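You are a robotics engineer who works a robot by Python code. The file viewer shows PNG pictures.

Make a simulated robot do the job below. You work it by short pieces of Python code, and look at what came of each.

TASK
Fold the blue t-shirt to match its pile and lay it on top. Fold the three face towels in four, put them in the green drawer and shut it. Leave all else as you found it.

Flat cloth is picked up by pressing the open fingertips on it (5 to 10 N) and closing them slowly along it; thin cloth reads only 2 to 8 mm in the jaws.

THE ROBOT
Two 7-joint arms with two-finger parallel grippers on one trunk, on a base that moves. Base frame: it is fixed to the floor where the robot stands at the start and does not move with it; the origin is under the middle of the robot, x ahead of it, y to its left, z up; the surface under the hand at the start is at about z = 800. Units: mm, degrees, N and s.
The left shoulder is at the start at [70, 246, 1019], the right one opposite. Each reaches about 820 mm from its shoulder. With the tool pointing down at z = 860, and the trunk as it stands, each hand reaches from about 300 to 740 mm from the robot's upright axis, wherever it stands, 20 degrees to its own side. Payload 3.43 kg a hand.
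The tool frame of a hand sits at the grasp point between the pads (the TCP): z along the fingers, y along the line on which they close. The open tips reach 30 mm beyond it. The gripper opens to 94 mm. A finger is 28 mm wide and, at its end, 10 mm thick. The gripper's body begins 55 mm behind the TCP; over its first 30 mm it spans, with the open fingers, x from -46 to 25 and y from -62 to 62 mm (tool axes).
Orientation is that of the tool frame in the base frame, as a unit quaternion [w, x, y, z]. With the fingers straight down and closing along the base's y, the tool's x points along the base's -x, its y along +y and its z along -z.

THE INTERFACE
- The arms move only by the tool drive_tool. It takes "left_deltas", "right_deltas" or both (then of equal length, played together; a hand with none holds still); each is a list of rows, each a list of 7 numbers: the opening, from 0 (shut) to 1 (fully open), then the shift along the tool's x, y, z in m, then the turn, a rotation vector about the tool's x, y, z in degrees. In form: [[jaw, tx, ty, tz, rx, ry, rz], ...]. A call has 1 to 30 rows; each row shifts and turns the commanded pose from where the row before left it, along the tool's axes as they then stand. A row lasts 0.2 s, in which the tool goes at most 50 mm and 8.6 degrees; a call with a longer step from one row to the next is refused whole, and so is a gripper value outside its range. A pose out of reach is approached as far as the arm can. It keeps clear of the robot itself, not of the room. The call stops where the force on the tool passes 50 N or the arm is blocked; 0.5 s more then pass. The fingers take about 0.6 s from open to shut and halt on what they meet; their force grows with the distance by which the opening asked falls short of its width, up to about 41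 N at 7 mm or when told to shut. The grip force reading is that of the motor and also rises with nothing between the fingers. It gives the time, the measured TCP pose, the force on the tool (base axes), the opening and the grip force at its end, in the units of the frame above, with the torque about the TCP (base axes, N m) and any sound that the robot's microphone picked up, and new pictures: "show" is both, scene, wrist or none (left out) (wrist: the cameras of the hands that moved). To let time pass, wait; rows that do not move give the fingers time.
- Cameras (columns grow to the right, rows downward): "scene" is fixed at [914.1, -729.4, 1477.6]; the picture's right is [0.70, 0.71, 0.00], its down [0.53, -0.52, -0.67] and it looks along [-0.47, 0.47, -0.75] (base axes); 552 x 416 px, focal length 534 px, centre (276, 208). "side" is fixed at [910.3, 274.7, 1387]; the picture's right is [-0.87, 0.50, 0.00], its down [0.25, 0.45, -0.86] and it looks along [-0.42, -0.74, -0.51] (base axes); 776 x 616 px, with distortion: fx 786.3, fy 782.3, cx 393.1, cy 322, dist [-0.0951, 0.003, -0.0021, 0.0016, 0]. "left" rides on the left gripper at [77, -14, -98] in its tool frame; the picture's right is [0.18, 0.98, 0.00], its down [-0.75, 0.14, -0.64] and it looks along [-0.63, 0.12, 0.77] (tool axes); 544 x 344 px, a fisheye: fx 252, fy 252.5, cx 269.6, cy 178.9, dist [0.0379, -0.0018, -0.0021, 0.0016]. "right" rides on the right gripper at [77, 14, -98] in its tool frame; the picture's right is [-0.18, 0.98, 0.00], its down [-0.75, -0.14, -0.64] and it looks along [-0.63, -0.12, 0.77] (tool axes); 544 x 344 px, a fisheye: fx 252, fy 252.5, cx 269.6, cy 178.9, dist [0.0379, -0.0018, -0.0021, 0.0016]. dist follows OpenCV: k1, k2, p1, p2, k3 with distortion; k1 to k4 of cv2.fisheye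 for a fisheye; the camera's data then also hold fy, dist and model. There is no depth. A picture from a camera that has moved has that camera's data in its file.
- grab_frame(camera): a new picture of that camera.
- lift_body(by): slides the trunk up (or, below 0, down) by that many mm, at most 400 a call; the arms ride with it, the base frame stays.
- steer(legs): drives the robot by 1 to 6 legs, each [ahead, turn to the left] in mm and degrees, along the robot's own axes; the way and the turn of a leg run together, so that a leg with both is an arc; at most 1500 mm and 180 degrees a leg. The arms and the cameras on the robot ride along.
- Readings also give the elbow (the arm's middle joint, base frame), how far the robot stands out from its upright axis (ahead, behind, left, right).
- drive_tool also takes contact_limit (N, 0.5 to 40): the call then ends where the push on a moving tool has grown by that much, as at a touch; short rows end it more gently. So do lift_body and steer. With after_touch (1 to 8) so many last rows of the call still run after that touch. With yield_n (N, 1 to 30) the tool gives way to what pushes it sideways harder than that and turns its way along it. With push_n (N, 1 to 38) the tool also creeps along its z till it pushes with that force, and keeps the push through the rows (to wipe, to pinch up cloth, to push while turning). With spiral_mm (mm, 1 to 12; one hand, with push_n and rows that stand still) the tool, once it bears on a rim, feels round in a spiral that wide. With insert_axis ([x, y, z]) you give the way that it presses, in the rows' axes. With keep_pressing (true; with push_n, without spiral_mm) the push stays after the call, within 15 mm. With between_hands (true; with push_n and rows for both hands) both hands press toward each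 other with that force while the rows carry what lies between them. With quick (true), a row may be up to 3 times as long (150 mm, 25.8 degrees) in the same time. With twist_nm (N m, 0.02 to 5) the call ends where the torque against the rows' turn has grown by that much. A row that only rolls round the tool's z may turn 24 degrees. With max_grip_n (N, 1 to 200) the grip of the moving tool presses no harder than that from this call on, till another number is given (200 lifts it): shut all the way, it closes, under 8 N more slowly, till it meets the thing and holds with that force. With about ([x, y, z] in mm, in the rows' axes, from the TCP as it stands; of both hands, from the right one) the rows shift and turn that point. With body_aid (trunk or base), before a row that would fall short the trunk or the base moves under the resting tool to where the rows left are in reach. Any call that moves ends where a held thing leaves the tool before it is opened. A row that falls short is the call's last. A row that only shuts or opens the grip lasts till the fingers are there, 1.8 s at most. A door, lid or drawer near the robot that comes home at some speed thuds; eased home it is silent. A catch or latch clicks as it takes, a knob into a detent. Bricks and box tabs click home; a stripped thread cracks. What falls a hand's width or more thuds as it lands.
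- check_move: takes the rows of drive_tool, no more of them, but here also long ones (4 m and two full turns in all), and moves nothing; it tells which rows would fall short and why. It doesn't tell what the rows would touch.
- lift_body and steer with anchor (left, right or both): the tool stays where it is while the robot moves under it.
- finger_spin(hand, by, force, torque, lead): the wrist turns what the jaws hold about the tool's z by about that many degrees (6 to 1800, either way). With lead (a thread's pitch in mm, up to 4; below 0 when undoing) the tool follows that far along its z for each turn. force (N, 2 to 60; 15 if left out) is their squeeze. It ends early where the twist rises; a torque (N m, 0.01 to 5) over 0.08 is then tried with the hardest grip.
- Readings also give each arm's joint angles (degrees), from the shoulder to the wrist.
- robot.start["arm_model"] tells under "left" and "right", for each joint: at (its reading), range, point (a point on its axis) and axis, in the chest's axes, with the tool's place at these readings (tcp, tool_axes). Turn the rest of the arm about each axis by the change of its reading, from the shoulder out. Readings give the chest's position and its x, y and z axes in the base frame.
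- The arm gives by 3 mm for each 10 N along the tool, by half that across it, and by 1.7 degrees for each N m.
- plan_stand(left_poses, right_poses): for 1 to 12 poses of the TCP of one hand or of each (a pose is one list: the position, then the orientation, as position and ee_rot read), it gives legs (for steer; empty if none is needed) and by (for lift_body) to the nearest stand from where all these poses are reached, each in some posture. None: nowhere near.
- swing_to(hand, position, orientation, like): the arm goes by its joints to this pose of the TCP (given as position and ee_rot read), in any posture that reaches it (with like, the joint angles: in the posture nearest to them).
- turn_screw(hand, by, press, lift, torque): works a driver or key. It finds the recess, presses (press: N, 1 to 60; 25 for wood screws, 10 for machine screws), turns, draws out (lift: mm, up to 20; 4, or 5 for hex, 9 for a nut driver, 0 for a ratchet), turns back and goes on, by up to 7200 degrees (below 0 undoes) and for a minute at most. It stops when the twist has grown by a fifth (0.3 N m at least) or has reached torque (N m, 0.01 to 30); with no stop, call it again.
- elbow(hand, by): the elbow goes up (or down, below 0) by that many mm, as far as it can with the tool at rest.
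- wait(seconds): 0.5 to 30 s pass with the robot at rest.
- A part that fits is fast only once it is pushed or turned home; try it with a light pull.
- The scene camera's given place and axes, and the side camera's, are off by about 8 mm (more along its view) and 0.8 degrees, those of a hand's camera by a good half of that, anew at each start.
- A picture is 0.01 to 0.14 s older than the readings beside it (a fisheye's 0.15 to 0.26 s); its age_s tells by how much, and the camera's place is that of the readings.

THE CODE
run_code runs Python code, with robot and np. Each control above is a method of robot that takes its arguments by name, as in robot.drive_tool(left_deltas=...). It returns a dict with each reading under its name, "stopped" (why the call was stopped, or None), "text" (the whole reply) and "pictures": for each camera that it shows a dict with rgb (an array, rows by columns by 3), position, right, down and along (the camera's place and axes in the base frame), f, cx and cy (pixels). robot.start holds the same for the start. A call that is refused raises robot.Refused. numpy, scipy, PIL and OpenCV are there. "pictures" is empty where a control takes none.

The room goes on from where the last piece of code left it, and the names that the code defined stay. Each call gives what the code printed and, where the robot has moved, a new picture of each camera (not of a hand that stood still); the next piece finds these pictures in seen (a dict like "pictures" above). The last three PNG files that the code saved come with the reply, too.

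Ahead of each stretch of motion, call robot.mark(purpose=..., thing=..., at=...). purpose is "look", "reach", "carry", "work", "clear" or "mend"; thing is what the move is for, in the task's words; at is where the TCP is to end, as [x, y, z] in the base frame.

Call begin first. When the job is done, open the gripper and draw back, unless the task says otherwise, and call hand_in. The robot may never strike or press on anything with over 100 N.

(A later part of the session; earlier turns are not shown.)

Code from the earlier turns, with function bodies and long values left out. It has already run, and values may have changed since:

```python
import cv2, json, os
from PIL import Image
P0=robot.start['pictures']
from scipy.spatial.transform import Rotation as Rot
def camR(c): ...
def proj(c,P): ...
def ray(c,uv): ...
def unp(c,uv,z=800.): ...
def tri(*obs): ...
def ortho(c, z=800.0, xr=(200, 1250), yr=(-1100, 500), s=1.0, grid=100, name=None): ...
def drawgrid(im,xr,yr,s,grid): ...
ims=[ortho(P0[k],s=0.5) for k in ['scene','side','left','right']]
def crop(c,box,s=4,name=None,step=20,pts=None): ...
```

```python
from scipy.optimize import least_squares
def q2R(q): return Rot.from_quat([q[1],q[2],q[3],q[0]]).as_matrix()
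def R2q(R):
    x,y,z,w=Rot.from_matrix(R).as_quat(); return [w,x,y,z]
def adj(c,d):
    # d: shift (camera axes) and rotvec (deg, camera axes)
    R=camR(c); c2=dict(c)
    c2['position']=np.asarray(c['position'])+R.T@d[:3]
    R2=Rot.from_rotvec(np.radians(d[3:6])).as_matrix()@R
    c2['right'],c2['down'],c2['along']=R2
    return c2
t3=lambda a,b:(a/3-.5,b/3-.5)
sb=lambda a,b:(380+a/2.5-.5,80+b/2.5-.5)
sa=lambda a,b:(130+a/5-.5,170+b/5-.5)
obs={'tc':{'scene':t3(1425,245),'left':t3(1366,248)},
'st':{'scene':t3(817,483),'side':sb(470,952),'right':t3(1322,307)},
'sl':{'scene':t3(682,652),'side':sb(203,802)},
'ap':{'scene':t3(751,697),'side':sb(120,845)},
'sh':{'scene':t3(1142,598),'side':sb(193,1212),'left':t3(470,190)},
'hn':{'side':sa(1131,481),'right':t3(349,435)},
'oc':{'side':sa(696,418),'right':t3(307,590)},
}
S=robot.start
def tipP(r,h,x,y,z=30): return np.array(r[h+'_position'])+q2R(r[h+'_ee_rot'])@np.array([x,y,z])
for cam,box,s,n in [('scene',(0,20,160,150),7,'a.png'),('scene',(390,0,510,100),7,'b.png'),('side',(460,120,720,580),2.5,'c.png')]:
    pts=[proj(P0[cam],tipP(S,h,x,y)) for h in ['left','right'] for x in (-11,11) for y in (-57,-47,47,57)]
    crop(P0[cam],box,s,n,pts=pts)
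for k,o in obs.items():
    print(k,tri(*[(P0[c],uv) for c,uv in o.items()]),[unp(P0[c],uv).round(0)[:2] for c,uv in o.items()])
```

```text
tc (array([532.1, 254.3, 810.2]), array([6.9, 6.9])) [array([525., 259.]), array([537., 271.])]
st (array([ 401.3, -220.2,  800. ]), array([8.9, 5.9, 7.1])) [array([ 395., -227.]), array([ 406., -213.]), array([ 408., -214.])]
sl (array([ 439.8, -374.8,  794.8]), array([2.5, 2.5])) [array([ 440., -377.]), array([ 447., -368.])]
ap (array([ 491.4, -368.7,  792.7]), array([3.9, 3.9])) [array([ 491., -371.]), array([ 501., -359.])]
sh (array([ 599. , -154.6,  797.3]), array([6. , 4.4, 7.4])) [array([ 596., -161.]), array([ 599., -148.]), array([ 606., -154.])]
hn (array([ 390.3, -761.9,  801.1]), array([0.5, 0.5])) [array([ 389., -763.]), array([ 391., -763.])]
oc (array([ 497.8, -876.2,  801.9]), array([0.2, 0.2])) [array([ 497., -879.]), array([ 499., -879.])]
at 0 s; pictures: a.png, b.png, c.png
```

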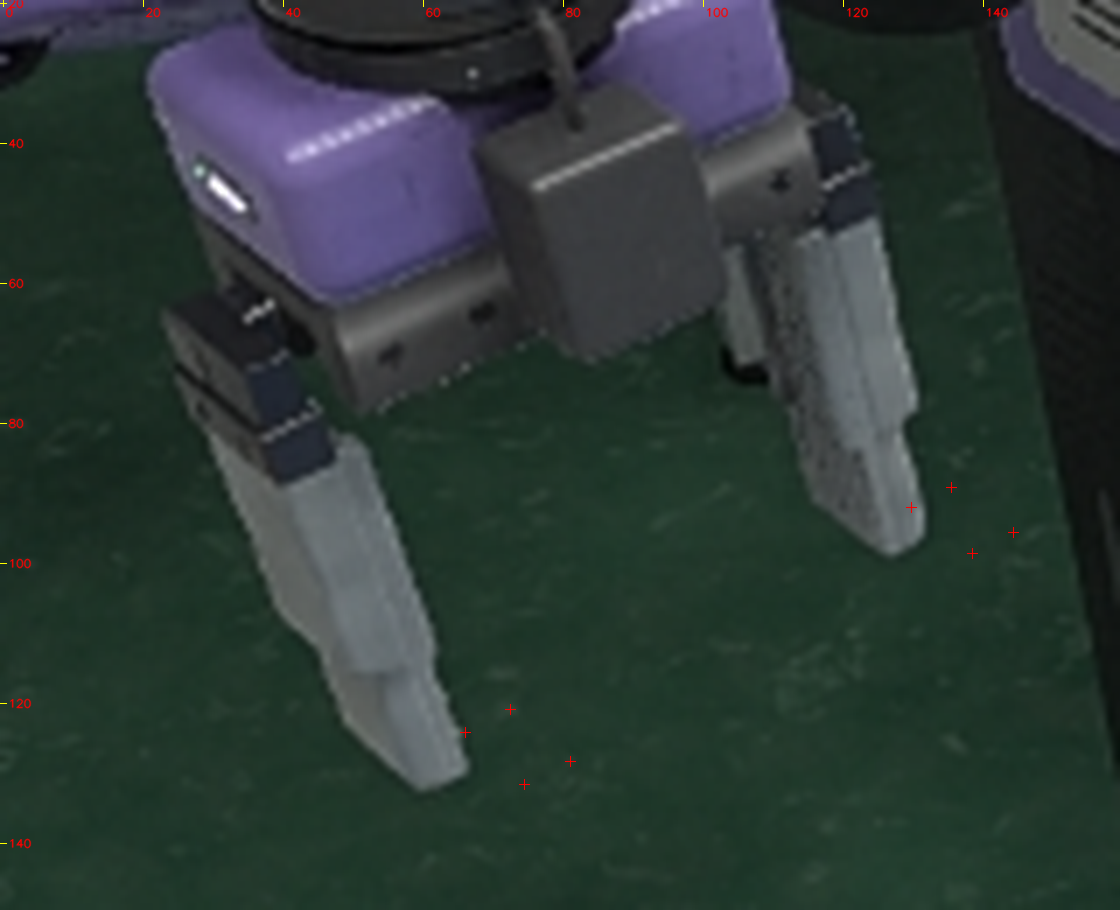

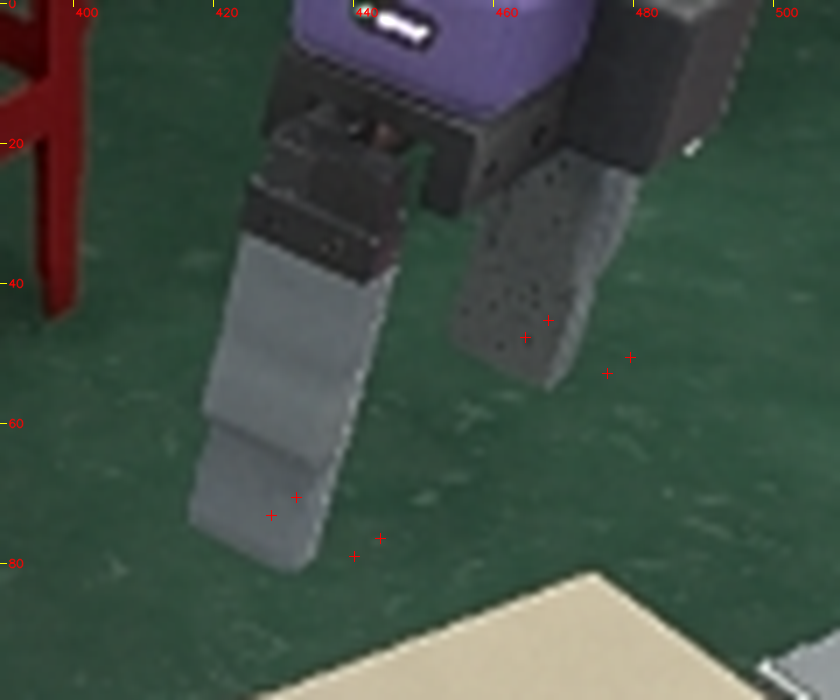

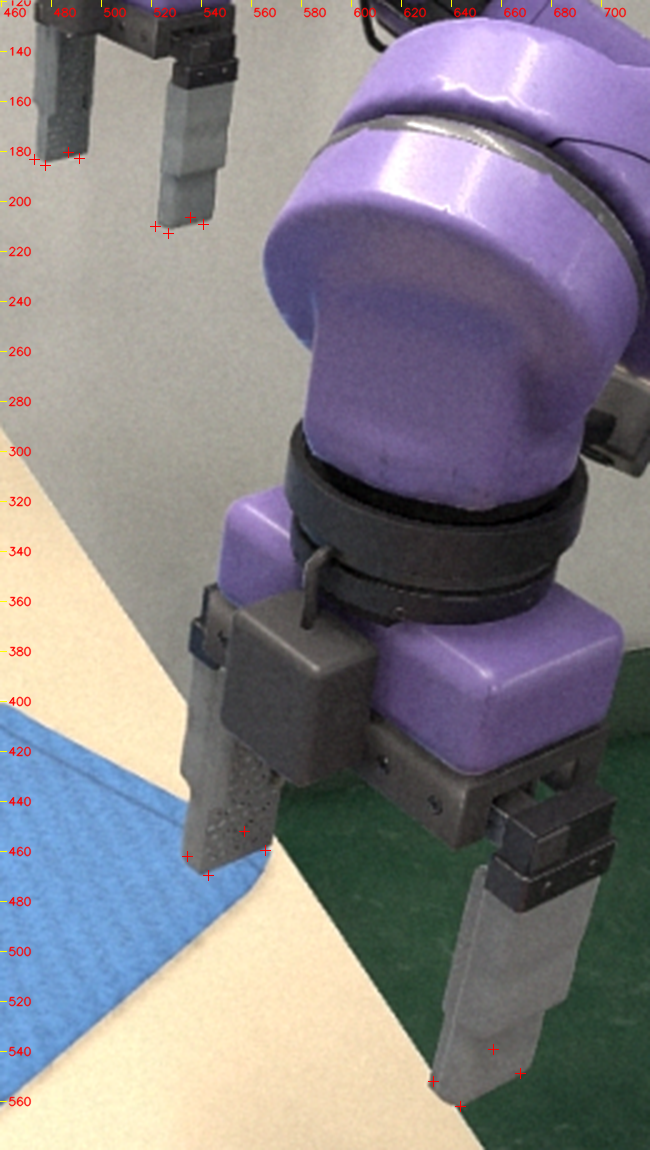

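```python
fixed=[('scene',tipP(S,'right',-12,-56),(60.2,132.4)),('scene',tipP(S,'right',-12,47),(126.6,98.8)),
('scene',tipP(S,'left',-12,-56),(432.1,81.2)),('scene',tipP(S,'left',-12,47),(467.6,54.9)),
('side',tipP(S,'left',-12,-47),(542.7,469)),('side',tipP(S,'left',-12,56),(642.7,561.9)),
('side',tipP(S,'right',-12,-47),(477.9,184.3)),('side',tipP(S,'right',-12,56),(527.5,210.7))]
cams=['scene','side','left','right']; keys=list(obs)
def resid(x):
    D={c:x[6*i:6*i+6] for i,c in enumerate(cams)}; zt=x[24]; XY=x[25:].reshape(-1,2); r=[]
    C={c:adj(P0[c],D[c]) for c in cams}
    for c in cams:
        s=1 if c in('scene','side') else .55
        r+=list(D[c][:3]/(np.array([5,5,8])*s))+list(D[c][3:]/(.6*s))
    r.append((zt-800)/5)
    for k,p in zip(keys,XY):
        for c,uv in obs[k].items(): r+=list((proj(C[c],[p[0],p[1],zt+(0 if k=='tc' else 2)])-uv)/0.8)
    for c,P,uv in fixed: r+=list((proj(C[c],P)-uv)/1.5)
    return np.array(r)
x0=np.r_[np.zeros(24),800,np.concatenate([unp(P0[list(obs[k])[0]],list(obs[k].values())[0])[:2] for k in keys])]
sol=least_squares(resid,x0); x=sol.x
DC={c:x[6*i:6*i+6] for i,c in enumerate(cams)}
print({c:d.round(2) for c,d in DC.items()},x[24]); print(dict(zip(keys,x[25:].reshape(-1,2).round(1)))); print(np.round(sol.fun[25:],1))
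def fix(pics): return {k:adj(v,DC[k]) for k,v in pics.items()}
C0=fix(P0)
e=[unp(C0['scene'],t3(1425,245)),unp(C0['scene'],t3(0,786)),unp(C0['side'],sa(1280,60)),unp(C0['side'],sb(700,1273))]
print(np.round(e))
d=e[0]-e[2]; print(np.degrees(np.arctan2(d[0],d[1])),np.linalg.norm(d))
```

```text
{'scene': array([ 4.96, -2.36,  9.21, -0.05, -0.78,  0.2 ]), 'side': array([-0.2 ,  0.09,  1.08,  0.05,  0.05, -0.05]), 'left': array([ 3.51, -1.27,  0.09, -0.09, -0.31, -0.22]), 'right': array([ 1.37,  0.62, -0.04,  0.05, -0.2 ,  0.03])} 799.8474849826492
{'tc': array([534.4, 277.6]), 'st': array([ 408.5, -212.2]), 'sl': array([ 451.3, -363.6]), 'ap': array([ 503.1, -357.1]), 'sh': array([ 602.1, -146.8]), 'hn': array([ 392.6, -759.2]), 'oc': array([ 500. , -873.7])}
[-0.1  0.3  0.2  0.   1.1  0.3  0.2 -1.1  0.2 -0.1 -0.8  0.5  0.1  1.1
  0.8  0.7  0.5 -0.9 -1.4 -1.3 -1.1  0.6  0.4 -0.2  0.2 -0.5  0.2  0.2
 -0.   0.1 -0.1 -0.   0.6 -0.5 -0.2 -0.   0.1 -0.4  0.4 -0.   0.3  0.4
  0.4 -0.4  0.   0.5 -0.6  0.7]
[[  534.   278.   800.]
 [  274.  -671.   800.]
 [  161. -1074.   800.]
 [  453.   -26.   800.]]
15.432456810529452 1403.2603856609505
at 0 s; pictures: none, as the robot has not moved
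```

```python
TH=np.radians(-15.35)
RT=Rot.from_euler('z',TH).as_matrix(); OT=RT@np.array([441.,0,0])
def T2B(p): return np.asarray(p,float)@RT.T+OT
def B2T(p): return (np.asarray(p,float)-OT)@RT
def camT(c):
    c2=dict(c); c2['position']=B2T(c['position'])
    for k in('right','down','along'): c2[k]=np.asarray(c[k])@RT
    return c2
def fixT(pics): return {k:camT(adj(v,DC[k])) for k,v in pics.items()}
T0=fixT(P0)
print(B2T(e).round(0))
ims=[ortho(T0[k],xr=(-150,900),yr=(-1050,550),s=0.5) for k in ['scene','side','left','right']]
Image.fromarray(np.vstack([np.hstack(ims[:2]),np.hstack(ims[2:])])).save('o.png')
for n,c,uv in [('sleeve top','scene',t3(817,483)),('sleeve low','scene',t3(682,652)),('armpit','scene',t3(751,697)),('shoulder','scene',t3(1142,598)),('neck n','scene',t3(1337,708)),('collar n','scene',t3(1376,717)),('collar f','scene',t3(1591,931)),('neck f','scene',t3(1593,968)),('hem n','side',sa(1131,481)),('hem f','side',(41.5,302)),('far armpit','left',t3(152,640)),('far sl','left',t3(144,670))]:
    print(n,unp(T0[c],uv,802).round(0))
X,res=tri((T0['scene'],t3(1480,640)),(T0['left'],t3(583,560))); print('pile corner',X,res)
for z in (820,835,850):
    print(z,[unp(T0['left'],t3(*p),z).round(0) for p in [(583,560),(1005,708)]],[unp(T0['right'],(420+a/8-.5,190+b/8-.5),z).round(0) for a,b in [(728,402),(275,830)]])
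print('base',[unp(T0['scene'],t3(*p),z).round(0) for z in (200,300) for p in [(460,610),(500,520),(770,445),(815,475)]])
print('chest',[unp(T0['scene'],t3(*p),z).round(0) for z in (800,850,900) for p in [(572,183),(905,25)]])
print('robot',B2T([0,0,0]))
```

```text
[[   0.  410.  800.]
 [   0. -575.  800.]
 [  -2. -994.  800.]
 [   3.   95.  800.]]
sleeve top [  8. -98. 802.]
sleeve low [  90. -230.  802.]
armpit [ 137. -212.  802.]
shoulder [181.  18. 802.]
neck n [298.  61. 802.]
collar n [313.  75. 802.]
collar f [464.  75. 802.]
neck f [478.  60. 802.]
hem n [ 139. -627.  802.]
hem f [ 635. -629.  802.]
far armpit [ 634. -213.  802.]
far sl [ 692. -235.  802.]
pile corner [321.3 125.6 845.5] [0.9 0.9]
820 [array([347., 127., 820.]), array([354., 415., 820.])] [array([369., 462., 820.]), array([730., 465., 820.])]
835 [array([332., 127., 835.]), array([340., 400., 835.])] [array([348., 423., 835.]), array([691., 425., 835.])]
850 [array([318., 126., 850.]), array([325., 386., 850.])] [array([326., 383., 850.]), array([652., 385., 850.])]
base [array([-563., -211.,  200.]), array([-670., -122.,  200.]), array([-634.,  205.,  200.]), array([-563.,  226.,  200.]), array([-469., -230.,  300.]), array([-568., -148.,  300.]), array([-535.,  153.,  300.]), array([-469.,  173.,  300.])]
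chest [array([-366.,  -96.,  800.]), array([-451.,  247.,  800.]), array([-292., -123.,  850.]), array([-371.,  195.,  850.]), array([-218., -150.,  900.]), array([-290.,  143.,  900.])]
robot [-4.41000000e+02 -5.61331359e-15  0.00000000e+00]
at 0 s; pictures: o.png
```

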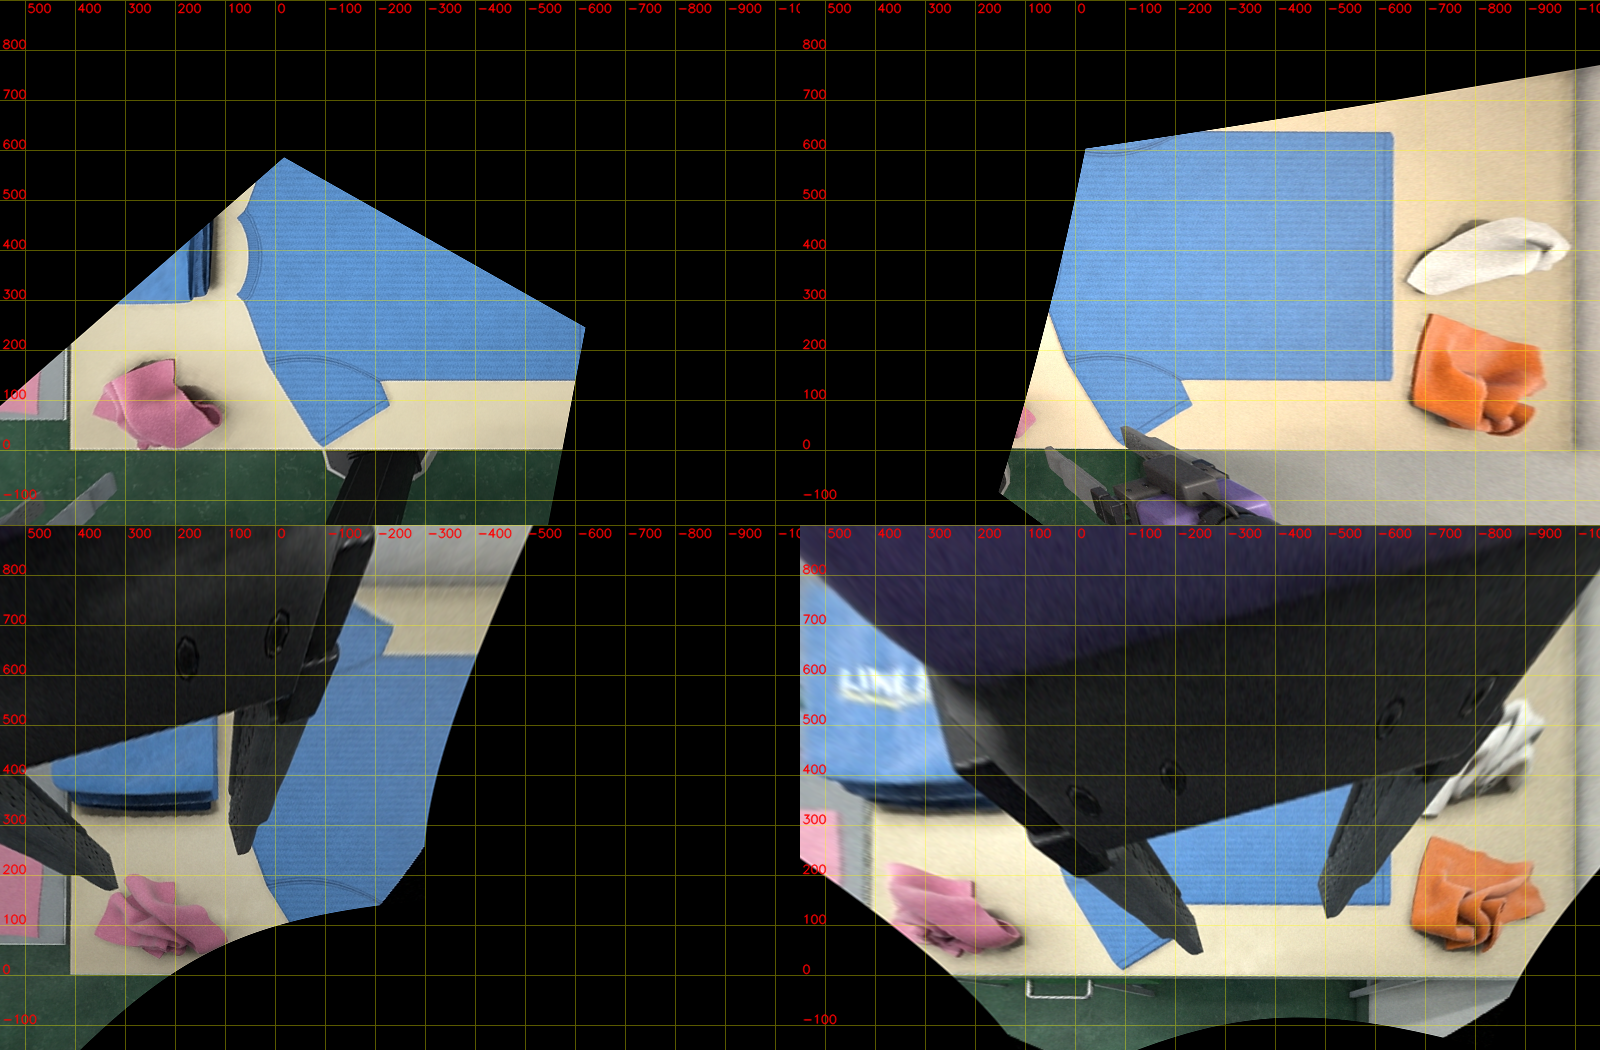

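```python
print('wall base',[unp(T0['right'],t3(*p),0).round(0) for p in [(392,10),(398,95),(400,165)]])
print('leg R',unp(T0['right'],t3(424,101),0).round(0),unp(T0['right'],t3(424,125),0).round(0),'leg L',unp(T0['right'],t3(1262,188),0).round(0),unp(T0['right'],t3(1258,210),0).round(0))
print('stool',[unp(T0['scene'],t3(*p),0).round(0) for p in [(1065,205),(917,128),(1197,135)]])
for z in (760,730,700,670): print(z,'handle',[unp(T0['right'],t3(*p),z).round(0) for p in [(1418,298),(1440,245),(1555,295),(1537,338)]],'drawer',unp(T0['right'],t3(1228,233),z).round(0))
R0=np.diag([-1.,1,-1])
def ori(yaw=0,pitch=0,roll=0):
    # table frame; pitch>0: fingers point to the hand's forward; roll>0: fingers point to the hand's left
    return Rot.from_euler('z',yaw,degrees=True).as_matrix()@Rot.from_euler('y',-pitch,degrees=True).as_matrix()@Rot.from_euler('x',roll,degrees=True).as_matrix()@R0
def lean(R,da=0,db=0):
    # lean the fingers toward +a by da, toward +b by db (degrees)
    return Rot.from_rotvec(np.radians([db,-da,0])).as_matrix()@R
ST={'r':robot.start,'jaw':{'left':1.,'right':1.}}
def pose(h,r=None):
    r=r or ST['r']; R=RT.T@q2R(r[h+'_ee_rot']); return B2T(r[h+'_position'])+30*R[:,2],R
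def basepose(r=None):
    r=r or ST['r']; x,y,hd=r['robot x, y, heading']; p=B2T([x,y,0]); return np.array([p[0],p[1],hd-np.degrees(TH)])
def rep(r=None):
    r=r or ST['r']
    print('t',r['t'],'stopped',r['stopped'],'base',basepose(r).round(1),'chest z',r['chest position'][2])
    for h in('left','right'):
        p,R=pose(h,r)
        print(' ',h,'tip',p.round(1),'z',R[:,2].round(2),'yaw',round(np.degrees(np.arctan2(-R[0,1],R[1,1])),1),'w',r[h+'_grip_width'],'gf',r[h+'_grasp_force'],'F',(np.array(r[h+'_wrist_force'])@RT).round(1),'elb',B2T(r[h+'_elbow']).round(0),'q',np.round(r[h+'_joint angles']).astype(int).tolist())
    ex=[l for l in r['text'].split('\n') if l.split(':')[0] not in robot.start]
    if ex: print('  ',ex)
from scipy.interpolate import PchipInterpolator
from scipy.spatial.transform import RotationSpline, Slerp
def plan(paths,v=40.,w=7.,ease=True,start=None,minrows=1):
    # paths: {hand:[(tip,R or None,jaw mm or None),...]}, equal key counts; gives sampled poses
    hs=list(paths); n=len(paths[hs[0]]); K={}
    for h in hs:
        p,R=(start[h][:2] if start else pose(h)); j=(start[h][2] if start else ST['jaw'][h]*94)
        ks=[(p,R,j)]
        for k in paths[h]:
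            k=tuple(k)+(None,)*(3-len(k))
            ks.append((np.array(k[0],float) if k[0] is not None else ks[-1][0],k[1] if k[1] is not None else ks[-1][1],k[2] if k[2] is not None else ks[-1][2]))
        K[h]=ks
    dt=[max(max(np.linalg.norm(K[h][i+1][0]-K[h][i][0])/v,np.degrees(Rot.from_matrix(K[h][i].__getitem__(1).T@K[h][i+1][1]).magnitude())/w,0.05) for h in hs) for i in range(n)]
    t=np.r_[0,np.cumsum(dt)]; tt=np.linspace(0,t[-1],600); D={}
    for h in hs:
        P=PchipInterpolator(t,np.array([k[0] for k in K[h]]))(tt); Rs=Slerp(t,Rot.from_matrix([k[1] for k in K[h]]))(tt)
        D[h]=(P,Rs,np.interp(tt,t,[k[2] for k in K[h]]))
    c=np.zeros(599)
    for h in hs:
        P,Rs,J=D[h]; tcp=P-30*Rs.as_matrix()[:,:,2]
        c=np.maximum(c,np.maximum(np.linalg.norm(np.diff(tcp,axis=0),axis=1)/v,np.degrees((Rs[:-1].inv()*Rs[1:]).magnitude())/w))
    s=np.r_[0,np.cumsum(c+1e-9)]; L=s[-1]
    N=max(int(np.ceil(L+(1.4 if ease and L>1.5 else 0))),minrows)
    wt=np.ones(N)
    if ease and N>=4: wt[0]=wt[-1]=.45; wt[1]=wt[-2]=.85
    u=np.cumsum(wt)/wt.sum()*L; ti=np.clip(np.interp(u,s,tt),0,t[-1]); out={}
    for h in hs:
        P=PchipInterpolator(t,np.array([k[0] for k in K[h]]))(ti); Rs=Slerp(t,Rot.from_matrix([k[1] for k in K[h]]))(ti).as_matrix()
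        out[h]=[K[h][0]]+list(zip(P,Rs,np.interp(ti,t,[k[2] for k in K[h]])))
    return out
def torows(seq):
    rows=[]
    for (p0,Ra,_),(p1,Rb,j) in zip(seq[:-1],seq[1:]):
        d=Ra.T@((p1-30*Rb[:,2])-(p0-30*Ra[:,2]))/1000
        rows.append([float(np.clip(j/94,0,1))]+[float(x) for x in d]+[float(x) for x in np.degrees(Rot.from_matrix(Ra.T@Rb).as_rotvec())])
    return rows
def mark(purpose,thing,tip,R=None):
    z=R[:,2] if R is not None else np.array([0,0,-1.])
    robot.mark(purpose=purpose,thing=thing,at=[float(x) for x in T2B(np.array(tip,float)-30*z).round(0)])
def drive(rows,**kw):
    r=robot.drive_tool(**{h+'_deltas':v for h,v in rows.items()},**kw); ST['r']=r
    for h,v in rows.items(): ST['jaw'][h]=v[-1][0]
    return r
def go(paths,v=40.,w=7.,ease=True,minrows=1,quiet=False,**kw):
    pl=plan(paths,v,w,ease,minrows=minrows); rows={h:torows(s) for h,s in pl.items()}; N=len(next(iter(rows.values())))
    nc=int(np.ceil(N/30)); cuts=np.linspace(0,N,nc+1).round().astype(int)
    for i,j in zip(cuts[:-1],cuts[1:]):
        r=drive({h:x[i:j] for h,x in rows.items()},**kw)
        if r['stopped']: break
    if not quiet:
        rep(); print('  rows',N,'err',{h:(pose(h)[0]-pl[h][-1][0]).round(1) for h in pl})
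    return r
def chk(paths,base=None,n=30):
    # test a path (table frame) as if the robot stood at base=(a,b,heading)
    if base is not None:
        cur=basepose(); Rz=Rot.from_euler('z',cur[2]-base[2],degrees=True).as_matrix()
        f=lambda p:Rz@(np.array(p,float)-[base[0],base[1],0])+[cur[0],cur[1],0]
        paths={h:[(f(k[0]),Rz@k[1] if len(k)>1 and k[1] is not None else None) for k in ks] for h,ks in paths.items()}
    rows={}
    for h,ks in paths.items():
        p,R=pose(h); seq=[(p,R,94)]
        for k in ks: seq.append((np.array(k[0],float),k[1] if len(k)>1 and k[1] is not None else seq[-1][1],94))
        rows[h+'_deltas']=torows(seq)
    r=robot.check_move(**rows); print(r['text']); return r
rep()
RL=ori(-90); RR=ori(90)
r=chk({'left':[((42,-108,900),RL),((42,-108,802),RL),((-150,-108,815),RL),((-60,-108,960),RL),((60,-108,1000),RL),((250,-108,815),RL)],
'right':[((170,-608,900),RR),((170,-608,802),RR),((-22,-608,815),RR),((10,-608,870),RR),((60,-608,880),RR),((130,-608,815),RR)]},base=(-400,-320,0))
```

```text
wall base [array([ -89., -994.,    0.]), array([  45., -995.,    0.]), array([  157., -1005.,     0.])]
leg R [  58. -951.    0.] [  96. -955.    0.] leg L [ 63. 368.   0.] [101. 373.   0.]
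stool [array([-1112.,  1000.,     0.]), array([-1423.,   912.,     0.]), array([-1176.,  1321.,     0.])]
760 handle [array([ -2.,  12., 760.]), array([-39.,  13., 760.]), array([-38., 147., 760.]), array([ -3., 150., 760.])] drawer [  -8. -143.  760.]
730 handle [array([  5.,  43., 730.]), array([-35.,  44., 730.]), array([-34., 189., 730.]), array([  3., 192., 730.])] drawer [  -2. -125.  730.]
700 handle [array([ 12.,  74., 700.]), array([-31.,  75., 700.]), array([-30., 231., 700.]), array([ 10., 234., 700.])] drawer [   5. -106.  700.]
670 handle [array([ 19., 106., 670.]), array([-27., 106., 670.]), array([-26., 273., 670.]), array([ 17., 276., 670.])] drawer [ 11. -87. 670.]
t 0.0 stopped None base [-440.4   -0.6   15.4] chest z 1019.4
  left tip [125.8 151.9 996.6] z [-0. -0. -1.] yaw 15.4 w 94.1 gf 0.1 F [0. 0. 0.] elb [-197.  237. 1181.] q [130, -13, 34, 40, 19, -111, 68]
  right tip [ -10.1 -373.8 1009.2] z [ 0. -0. -1.] yaw 15.5 w 94.1 gf 0.0 F [0. 0. 0.] elb [-272. -504. 1064.] q [66, 104, 147, 113, 4, -163, 90]
left hand would fall short: row 3, 4 (row 3: joint 4 at its end (1 is at the shoulder); short by 71.0 mm and 0.0 degrees; another posture of the arm reaches the last pose; with body_aid the robot looks for a place from which the rows are in reach)
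right hand would fall short: row 1 (row 1: joint 3, 6 at its end (1 is at the shoulder); short by 284.0 mm and 77.0 degrees; another posture of the arm reaches the last pose; with body_aid the robot looks for a place from which the rows are in reach)
at 0 s; pictures: scene, side
```

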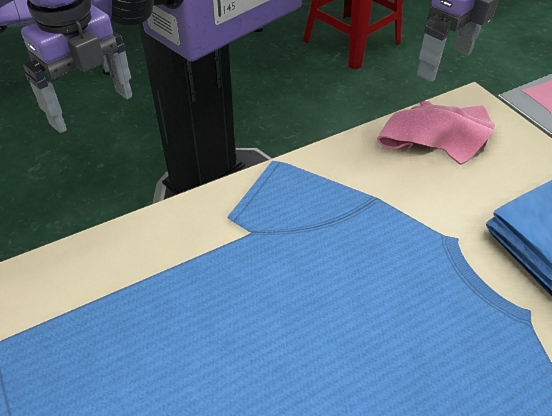

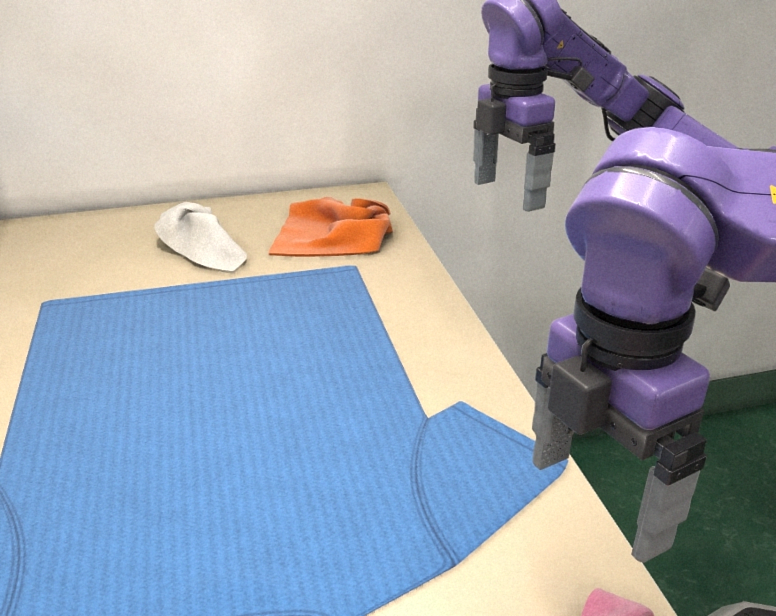

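```python
AM=robot.start['arm_model']
def rodr(a,t):
    K=np.array([[0,-a[2],a[1]],[a[2],0,-a[0]],[-a[1],a[0],0]]); return np.eye(3)+np.sin(t)*K+(1-np.cos(t))*K@K
for h in AM:
    m=AM[h]; m['A']=np.array(m['axis']); m['A']/=np.linalg.norm(m['A'],axis=1,keepdims=True); m['P']=np.array(m['point']); m['lo'],m['hi']=np.array(m['range']).T
def fk(h,q):
    m=AM[h]; R=np.eye(3); t=np.zeros(3); ax=[]; pt=[]
    for i in range(7):
        ax.append(R@m['A'][i]); pt.append(R@m['P'][i]+t)
        Ri=rodr(m['A'][i],np.radians(q[i]-m['at'][i])); t=t+R@(m['P'][i]-Ri@m['P'][i]); R=R@Ri
    return R@np.array(m['tcp'])+t,R@np.array(m['tool_axes']).T,np.array(ax),np.array(pt)
def ik(h,p,Rt,q0,it=60,center=0.0):
    m=AM[h]; q=np.array(q0,float); mid=(m['lo']+m['hi'])/2; rg=(m['hi']-m['lo'])/2
    for k in range(it):
        x,R,ax,pt=fk(h,q); e=np.r_[(p-x)/200,Rot.from_matrix(Rt@R.T).as_rotvec()]
        if np.linalg.norm(e)<1e-3 and (center==0 or k>8): break
        J=np.vstack([np.cross(ax,x-pt).T/200,ax.T]); n=np.linalg.norm(e); ee=e*min(1,.4/n)
        free=np.ones(7)
        for _ in range(3):
            Jf=J*free; Ji=Jf.T@np.linalg.inv(Jf@Jf.T+0.002*np.eye(6)); dq=Ji@ee
            if center and k<8: dq+=free*((np.eye(7)-Ji@Jf)@(-center*((q-mid)/rg)**5))
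            qn=q+np.degrees(dq); bad=((qn<m['lo'])|(qn>m['hi']))&(free>0)
            if not bad.any(): break
            q=np.where(bad,np.clip(qn,m['lo'],m['hi']),q); free[bad]=0
        q=np.clip(q+np.degrees(dq),m['lo'],m['hi'])
    x,R,ax,pt=fk(h,q)
    return q,np.linalg.norm(p-x),np.degrees(Rot.from_matrix(Rt@R.T).magnitude()),pt
def tochest(tip,R,base,cz=1019.4):
    Rz=Rot.from_euler('z',-base[2],degrees=True).as_matrix()
    return Rz@(np.array(tip,float)-30*R[:,2]-[base[0],base[1],cz]),Rz@R
def margin(h,q): return np.minimum(q-AM[h]['lo'],AM[h]['hi']-q)
def sols(h,tip,R,base,cz=1019.4,n=40,seed=0):
    rng=np.random.default_rng(seed); p,Rc=tochest(tip,R,base,cz); out=[]
    for i in range(n):
        q,e,er,pt=ik(h,p,Rc,rng.uniform(AM[h]['lo'],AM[h]['hi']))
        if e<1 and er<.5:
            for _ in range(4): q,e,er,pt=ik(h,p,Rc,q,center=.3)
            if not any(np.abs(q-o[0]).max()<25 for o in out): out.append((q,pt[3]))
    return sorted(out,key=lambda o:-margin(h,o[0]).min())
for h,tip,Rs in [('right',(170,-608,802),[90,0,-90]),('left',(42,-108,802),[-90,0,90])]:
    for y in Rs:
        print(h,y)
        for q,el in sols(h,tip,ori(y),(-400,-320,0)): print('   ',q.round(0),'elbow',el.round(0),'margin',margin(h,q).min().round(0))
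for h in AM:
    x,R,ax,pt=fk(h,[0,0,0,0,0,0,0]); print(h,x.round(0),pt.round(0),ax.round(2))
```

```text
right 90
    [104.  49.  70.  85. -50. -99. -26.] elbow [ 277. -446.   43.] margin 59.0
    [ 94.  50.  84.  85.  59. 107.  90.] elbow [ 277. -451.   13.] margin 57.0
    [120.  42.  47.  85.  90.  85.  95.] elbow [ 278. -425.   96.] margin 50.0
    [127.  36.  33.  85. -32. -77. -43.] elbow [ 280. -401.  129.] margin 43.0
    [136.   7.   0.  85.   9. -60. -74.] elbow [ 290. -282.  187.] margin 30.0
    [ -64.  135. -126.   85.  -44.  -89.  -32.] elbow [ 278. -434.   80.] margin 2.0
    [ 128.  -23.  -33.   85. -154.   72.   39.] elbow [ 301. -147.  147.] margin 0.0
right 0
    [108.  48.  64.  85. -48. -96.  62.] elbow [ 277. -443.   55.] margin 59.0
    [132.  27.  21.  85. -21. -69.  38.] elbow [ 283. -368.  157.] margin 38.0
    [136.   9.   2.  85.   6. -61.  18.] elbow [ 289. -290.  186.] margin 32.0
    [ 71.  48. 117.  85.  31. 127. 168.] elbow [ 278. -442.  -56.] margin 4.0
    [ -64.  135. -126.   85.  -44.  -89.   58.] elbow [ 278. -434.   80.] margin 2.0
    [136.  16.   9.  85. 141.  63. 172.] elbow [ 287. -321.  179.] margin 0.0
    [ 128.  -23.  -33.   85. -154.   72.  128.] elbow [ 301. -147.  147.] margin 0.0
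right -90
    [102.  50.  74.  85.  67. 101. -88.] elbow [ 277. -448.   35.] margin 59.0
    [123.  40.  42.  85.  95.  82. -85.] elbow [ 279. -418.  108.] margin 47.0
    [135.  19.  13.  85. -11. -64. 120.] elbow [ 285. -336.  174.] margin 35.0
    [124.  39.  39.  85. -37. -80. 141.] elbow [ 279. -414.  114.] margin 31.0
    [136.   1.  -5.  85.  19. -60.  99.] elbow [ 292. -256.  188.] margin 24.0
    [ -62.  136. -130.   85.  -42.  -87.  146.] elbow [ 278. -429.   89.] margin 4.0
    [ 129.  -20.  -29.   85. -158.   69. -138.] elbow [ 300. -159.  155.] margin 3.0
left -90
    [136.  46.  39. 118. -47. -76. -15.] elbow [237. 441. 138.] margin 26.0
    [ 102.   59.   78.  118.  -54. -103.    0.] elbow [241. 480.  28.] margin 26.0
    [133.  48.  42. 118.  87.  79. 122.] elbow [238. 448. 126.] margin 26.0
    [102.  59.  77. 118.  62. 102. 116.] elbow [241. 480.  30.] margin 26.0
    [153.  13.  12. 118. -14. -47. -52.] elbow [223. 303. 241.] margin 17.0
    [ -56.  127. -127.  118.  -51.  -87.   -8.] elbow [239. 464.  92.] margin 10.0
    [ 155.  -23.   -5.  118. -158.   50.   55.] elbow [208. 136. 231.] margin 0.0
left 0
    [137.  45.  37. 118. -46. -75.  74.] elbow [237. 438. 143.] margin 26.0
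    [112.  57.  67. 118. -53. -96.  87.] elbow [241. 476.  55.] margin 26.0
    [ 122.   54.   55.  118.   77.   89. -149.] elbow [240. 467.  86.] margin 23.0
    [154.  10.  11. 118. -10. -46.  35.] elbow [222. 293. 243.] margin 16.0
    [ -56.  127. -128.  118.  -51.  -87.   82.] elbow [239. 464.  93.] margin 10.0
    [ 155.  -23.   -5.  118. -158.   50.  145.] elbow [208. 136. 231.] margin 0.0
    [ 48.  48. 138. 118.   9. 151. 172.] elbow [ 239.  448. -124.] margin 0.0
left 90
    [131.  49.  44. 118.  85.  80. -58.] elbow [238. 452. 120.] margin 26.0
    [105.  59.  74. 118.  64. 101. -63.] elbow [241. 479.  38.] margin 26.0
    [153.  16.  14. 118. -18. -48. 132.] elbow [225. 317. 236.] margin 17.0
    [ -49.  131. -136.  118.  -49.  -80.  168.] elbow [238. 452. 119.] margin 4.0
    [ 156.  -22.   -4.  118. -160.   49. -124.] elbow [208. 141. 233.] margin 1.0
    [  76.   59.  106.  118.  -54. -119. -171.] elbow [242. 479. -35.] margin 1.0
left [  70.  246. -814.] [[  70.  177.    0.]
 [  70.  246.   -0.]
 [  70.  247.  -87.]
 [  40.  246. -290.]
 [  70.  246. -397.]
 [  70.  246. -624.]
 [  70.  246. -679.]] [[ 0.   -1.    0.  ]
 [ 1.    0.    0.  ]
 [-0.    0.    1.  ]
 [-0.    1.   -0.  ]
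 [-0.    0.    1.  ]
 [-0.   -0.87  0.5 ]
 [-0.    0.    1.  ]]
right [  70. -246. -814.] [[  70. -177.    0.]
 [  70. -246.    0.]
 [  70. -246.  -87.]
 [  40. -246. -289.]
 [  70. -246. -397.]
 [  70. -246. -624.]
 [  70. -246. -679.]] [[ 0.   -1.    0.  ]
 [-1.   -0.   -0.  ]
 [ 0.   -0.   -1.  ]
 [-0.    1.   -0.  ]
 [-0.   -0.   -1.  ]
 [-0.   -0.87 -0.5 ]
 [-0.   -0.   -1.  ]]
at 0 s; pictures: none, as the robot has not moved
```

```python
def track(h,keys,base,cz,q0,n=6):
    q=np.array(q0,float); out=[]
    for k,(tip,R) in enumerate(keys):
        for s in (np.linspace(0,1,n+1)[1:] if k else [1]):
            p0,Ra=keys[max(k-1,0)]; tp=np.array(p0)+(np.array(tip)-np.array(p0))*s
            Rr=Slerp([0,1],Rot.from_matrix([Ra,R]))(s).as_matrix()
            p,Rc=tochest(tp,Rr,base,cz); q,e,er,pt=ik(h,p,Rc,q,center=.3)
        print('  ',h,np.round(tip),'q',q.round(0),'err',round(e,1),round(er,1),'marg',margin(h,q).min().round(0),'elb',pt[3].round(0))
    return q
for cz in (1169,):
    track('left',[((42,-108,900),RL),((42,-108,802),RL),((-188,-108,815),RL),((-100,-108,960),RL),((30,-108,1000),RL),((230,-108,815),lean(RL,-10))],(-430,-320,0),cz,[110,46,39,100,-47,-76,-15])
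    track('right',[((170,-608,900),RR),((170,-608,802),RR),((-60,-608,815),RR),((30,-608,880),RR),((110,-608,815),lean(RR,-30))],(-430,-320,0),cz,[104,49,70,85,-50,-99,-26])
robot.mark(purpose='reach',thing='blue t-shirt',at=[586.8,-3.5,1176.6])
r=robot.lift_body(by=150); ST['r']=r; rep()
def snap(*names):
    out={}
    for n in names or ('scene','side','left','right'):
        g=robot.grab_frame(camera=n); out.update(g['pictures'] if 'pictures' in g else {n:g})
    return fixT(out)
T1=snap('left','right')
ims=[ortho(T1[k],z=848,xr=(200,800),yr=(0,500),s=1.5,grid=50) for k in ['left','right']]
Image.fromarray(np.hstack(ims)).save('o.png')
```

```text
left [  42 -108  900] q [120.  46.  46. 110. -55. -75. -15.] err 0.0 0.0 marg 34.0 elb [268. 439.  91.]
   left [  42 -108  802] q [105.  43.  47. 105. -69. -65. -16.] err 0.0 0.0 marg 39.0 elb [294. 427.  40.]
   left [-188 -108  815] q [111.  59.  33. 144. -92. -71.  14.] err 19.5 4.6 marg 0.0 elb [232. 485.  36.]
   left [-100 -108  960] q [128.  69.  54. 142. -53. -96.   7.] err 0.0 0.0 marg 2.0 elb [180. 508.  65.]
   left [  30 -108 1000] q [121.  54.  64. 113. -44. -99.  -5.] err 0.0 0.0 marg 31.0 elb [242. 465.  86.]
   left [ 230 -108  815] q [  80.    1.   59.    8.  -26. -103.  -52.] err 18.5 1.5 marg 6.0 elb [352. 225. -68.]
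   right [ 170 -608  900] q [ 99.  42.  67.  74. -52. -91. -34.] err 0.0 0.0 marg 65.0 elb [ 301. -421.   25.]
   right [ 170 -608  802] q [ 94.  36.  56.  68. -53. -74. -43.] err 0.0 0.0 marg 59.0 elb [ 319. -397.    0.]
   right [ -60 -608  815] q [113.  72.  40. 128. -81. -75. -14.] err 0.0 0.0 marg 16.0 elb [ 178. -515.   21.]
   right [  30 -608  880] q [113.  63.  52. 112. -63. -83. -20.] err 0.0 0.0 marg 32.0 elb [ 219. -493.   43.]
   right [ 110 -608  815] q [  90.   20.   45.   42.  -11. -111.  -43.] err 0.0 0.0 marg 40.0 elb [ 349. -328.  -21.]
t 2.4 stopped None base [-440.4   -0.6   15.4] chest z 1168.8
  left tip [ 125.8  151.8 1145.9] z [-0. -0. -1.] yaw 15.4 w 94.1 gf 0.0 F [ 0.2  0.3 -0.6] elb [-197.  238. 1330.] q [130, -13, 34, 40, 18, -111, 68]
  right tip [  -9.7 -374.  1158.5] z [ 0. -0. -1.] yaw 15.5 w 94.1 gf 0.1 F [-0.2  0.  -0.1] elb [-272. -504. 1214.] q [66, 104, 147, 113, 4, -163, 90]
at 2 s; pictures: scene, right, left, side, o.png
```

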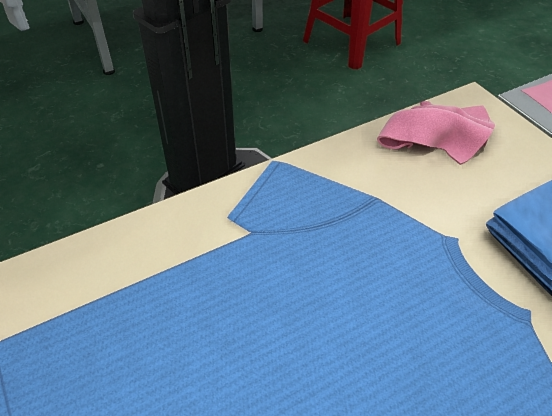

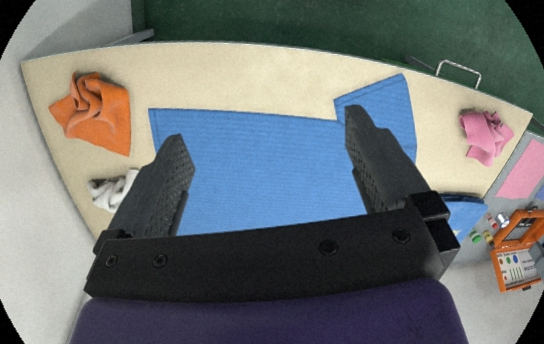

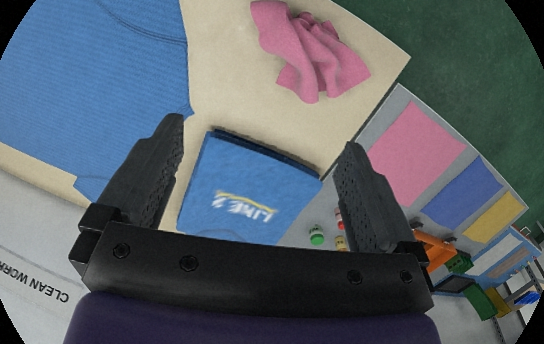

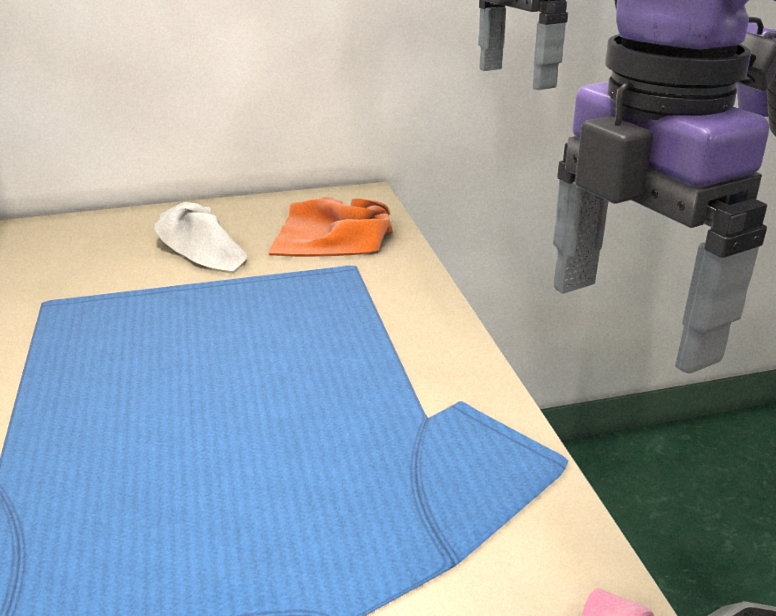

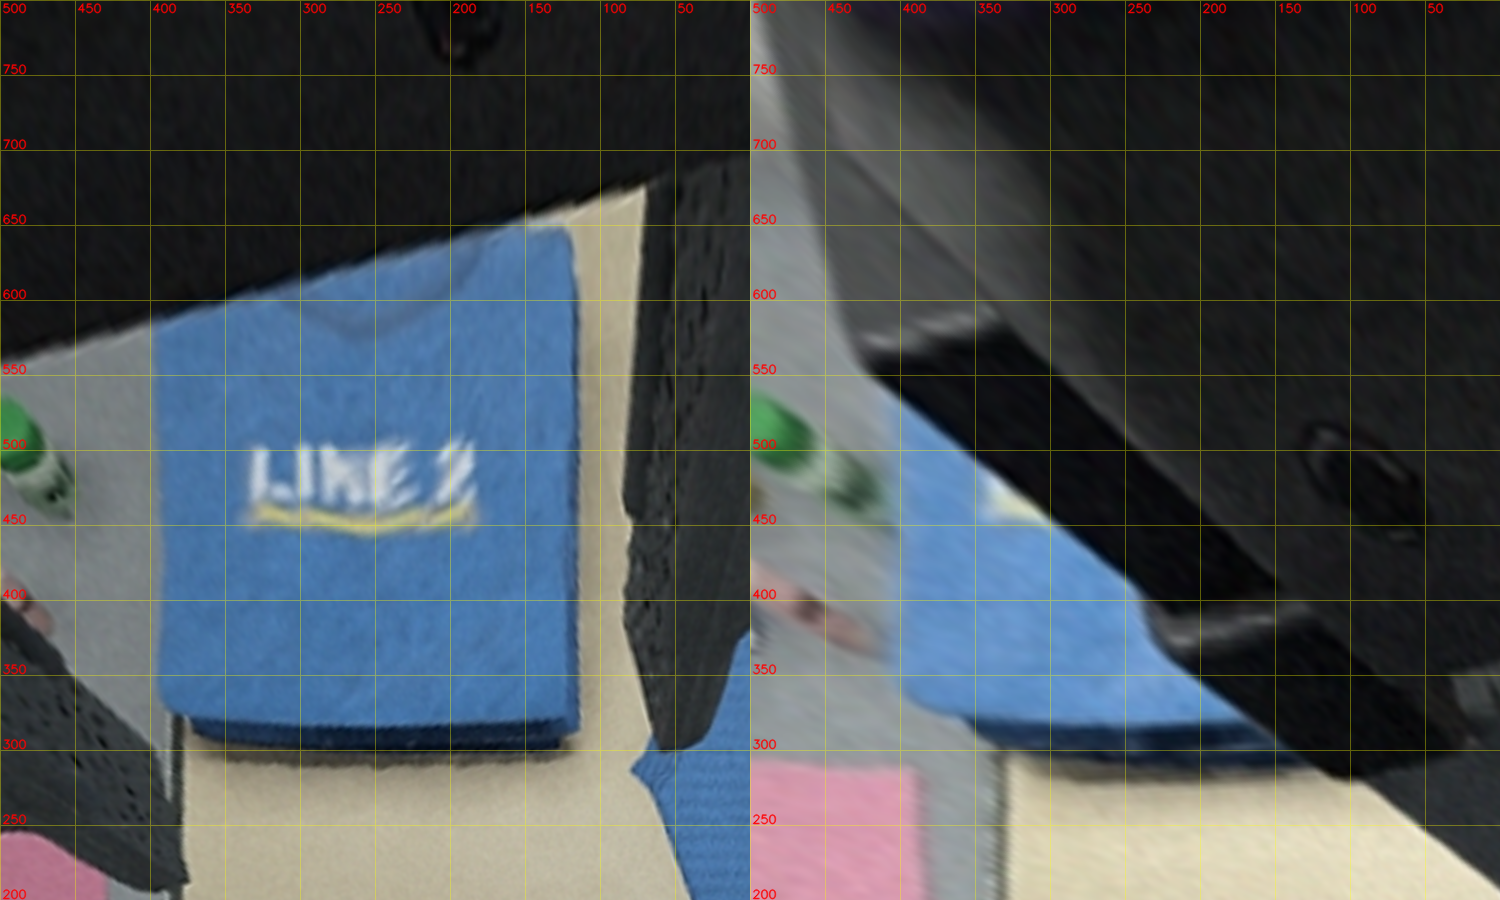

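```python
print('handle',[tri((T0['right'],t3(*a)),(T1['right'],b)) for a,b in [((1440,245),(443,59.5)),((1555,295),(480,73))]])
def steer(legs,**kw):
    r=robot.steer(legs=[[float(a),float(b)] for a,b in legs],**kw); ST['r']=r; rep(); return r
mark('reach','blue t-shirt',(42,-108,802))
r=steer([[0,76.4],[-319.5,0],[0,-91.8]])
```

```text
handle [(array([-33.8,  65.9, 708.9]), array([1.4, 1.4])), (array([-36.2, 185.2, 733. ]), array([1.9, 1.9]))]
t 11.6 stopped None base [-4.307e+02 -3.178e+02 -2.000e-01] chest z 1168.8
  left tip [ 154.3 -324.2 1146.9] z [-0. -0. -1.] yaw -0.2 w 94.1 gf 0.1 F [-0.2  0.   0.1] elb [-134. -155. 1330.] q [130, -13, 34, 40, 18, -112, 68]
  right tip [-117.4 -794.5 1158.7] z [ 0.  0. -1.] yaw -0.1 w 94.1 gf 0.0 F [ 0.  -0.5  0.1] elb [-405. -850. 1214.] q [66, 104, 146, 113, 3, -163, 90]
at 12 s; pictures: scene, right, left, side
```

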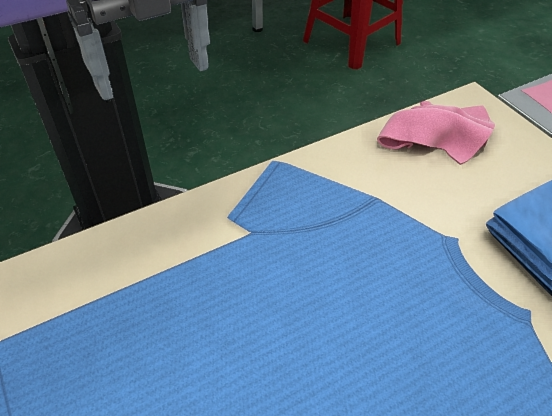

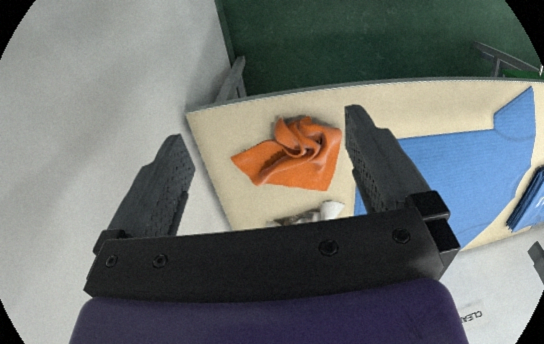

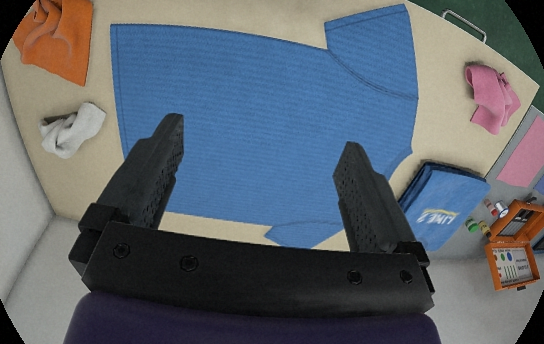

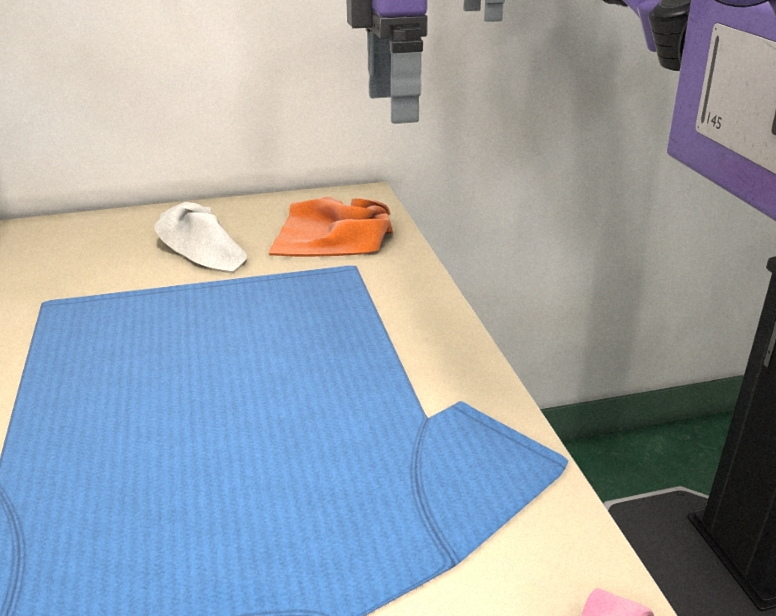

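```python
np.set_printoptions(suppress=True,linewidth=200)
T2=fixT(seen)
ims=[ortho(T2[k],z=802,xr=(-100,800),yr=(-1050,450),s=0.9) for k in ['left']]
Image.fromarray(np.hstack(ims)).save('o.png')
print('handle',[tri((T0['right'],t3(*a)),(T1['right'],b),(T2['left'],c)) for a,b,c in [((1440,245),(443,59.5),(448,10)),((1555,295),(480,73),(485.5,34))]])
def chkpl(paths,**kw):
    pl=plan(paths,**kw); rows={h+'_deltas':torows(s) for h,s in pl.items()}
    print(len(list(rows.values())[0]),robot.check_move(**rows)['text'])
chkpl({'left':[((45,-108,900),RL,44),((42,-108,825),RL,44)],'right':[((160,-615,900),RR,44),((170,-608,825),RR,44)]})
```

```text
handle [(array([-34.8,  62.4, 713.9]), array([2.3, 0.9, 1.8])), (array([-34.2, 199. , 720.8]), array([2.1, 2.8, 1.7]))]
17 right hand would fall short: row 1, 2, 3, 4 (row 1: joint 3, 6 at its end (1 is at the shoulder); short by 8.0 mm and 1.0 degrees; another posture of the arm reaches the last pose; with body_aid the robot looks for a place from which the rows are in reach)
at 12 s; pictures: scene, side, o.png
```

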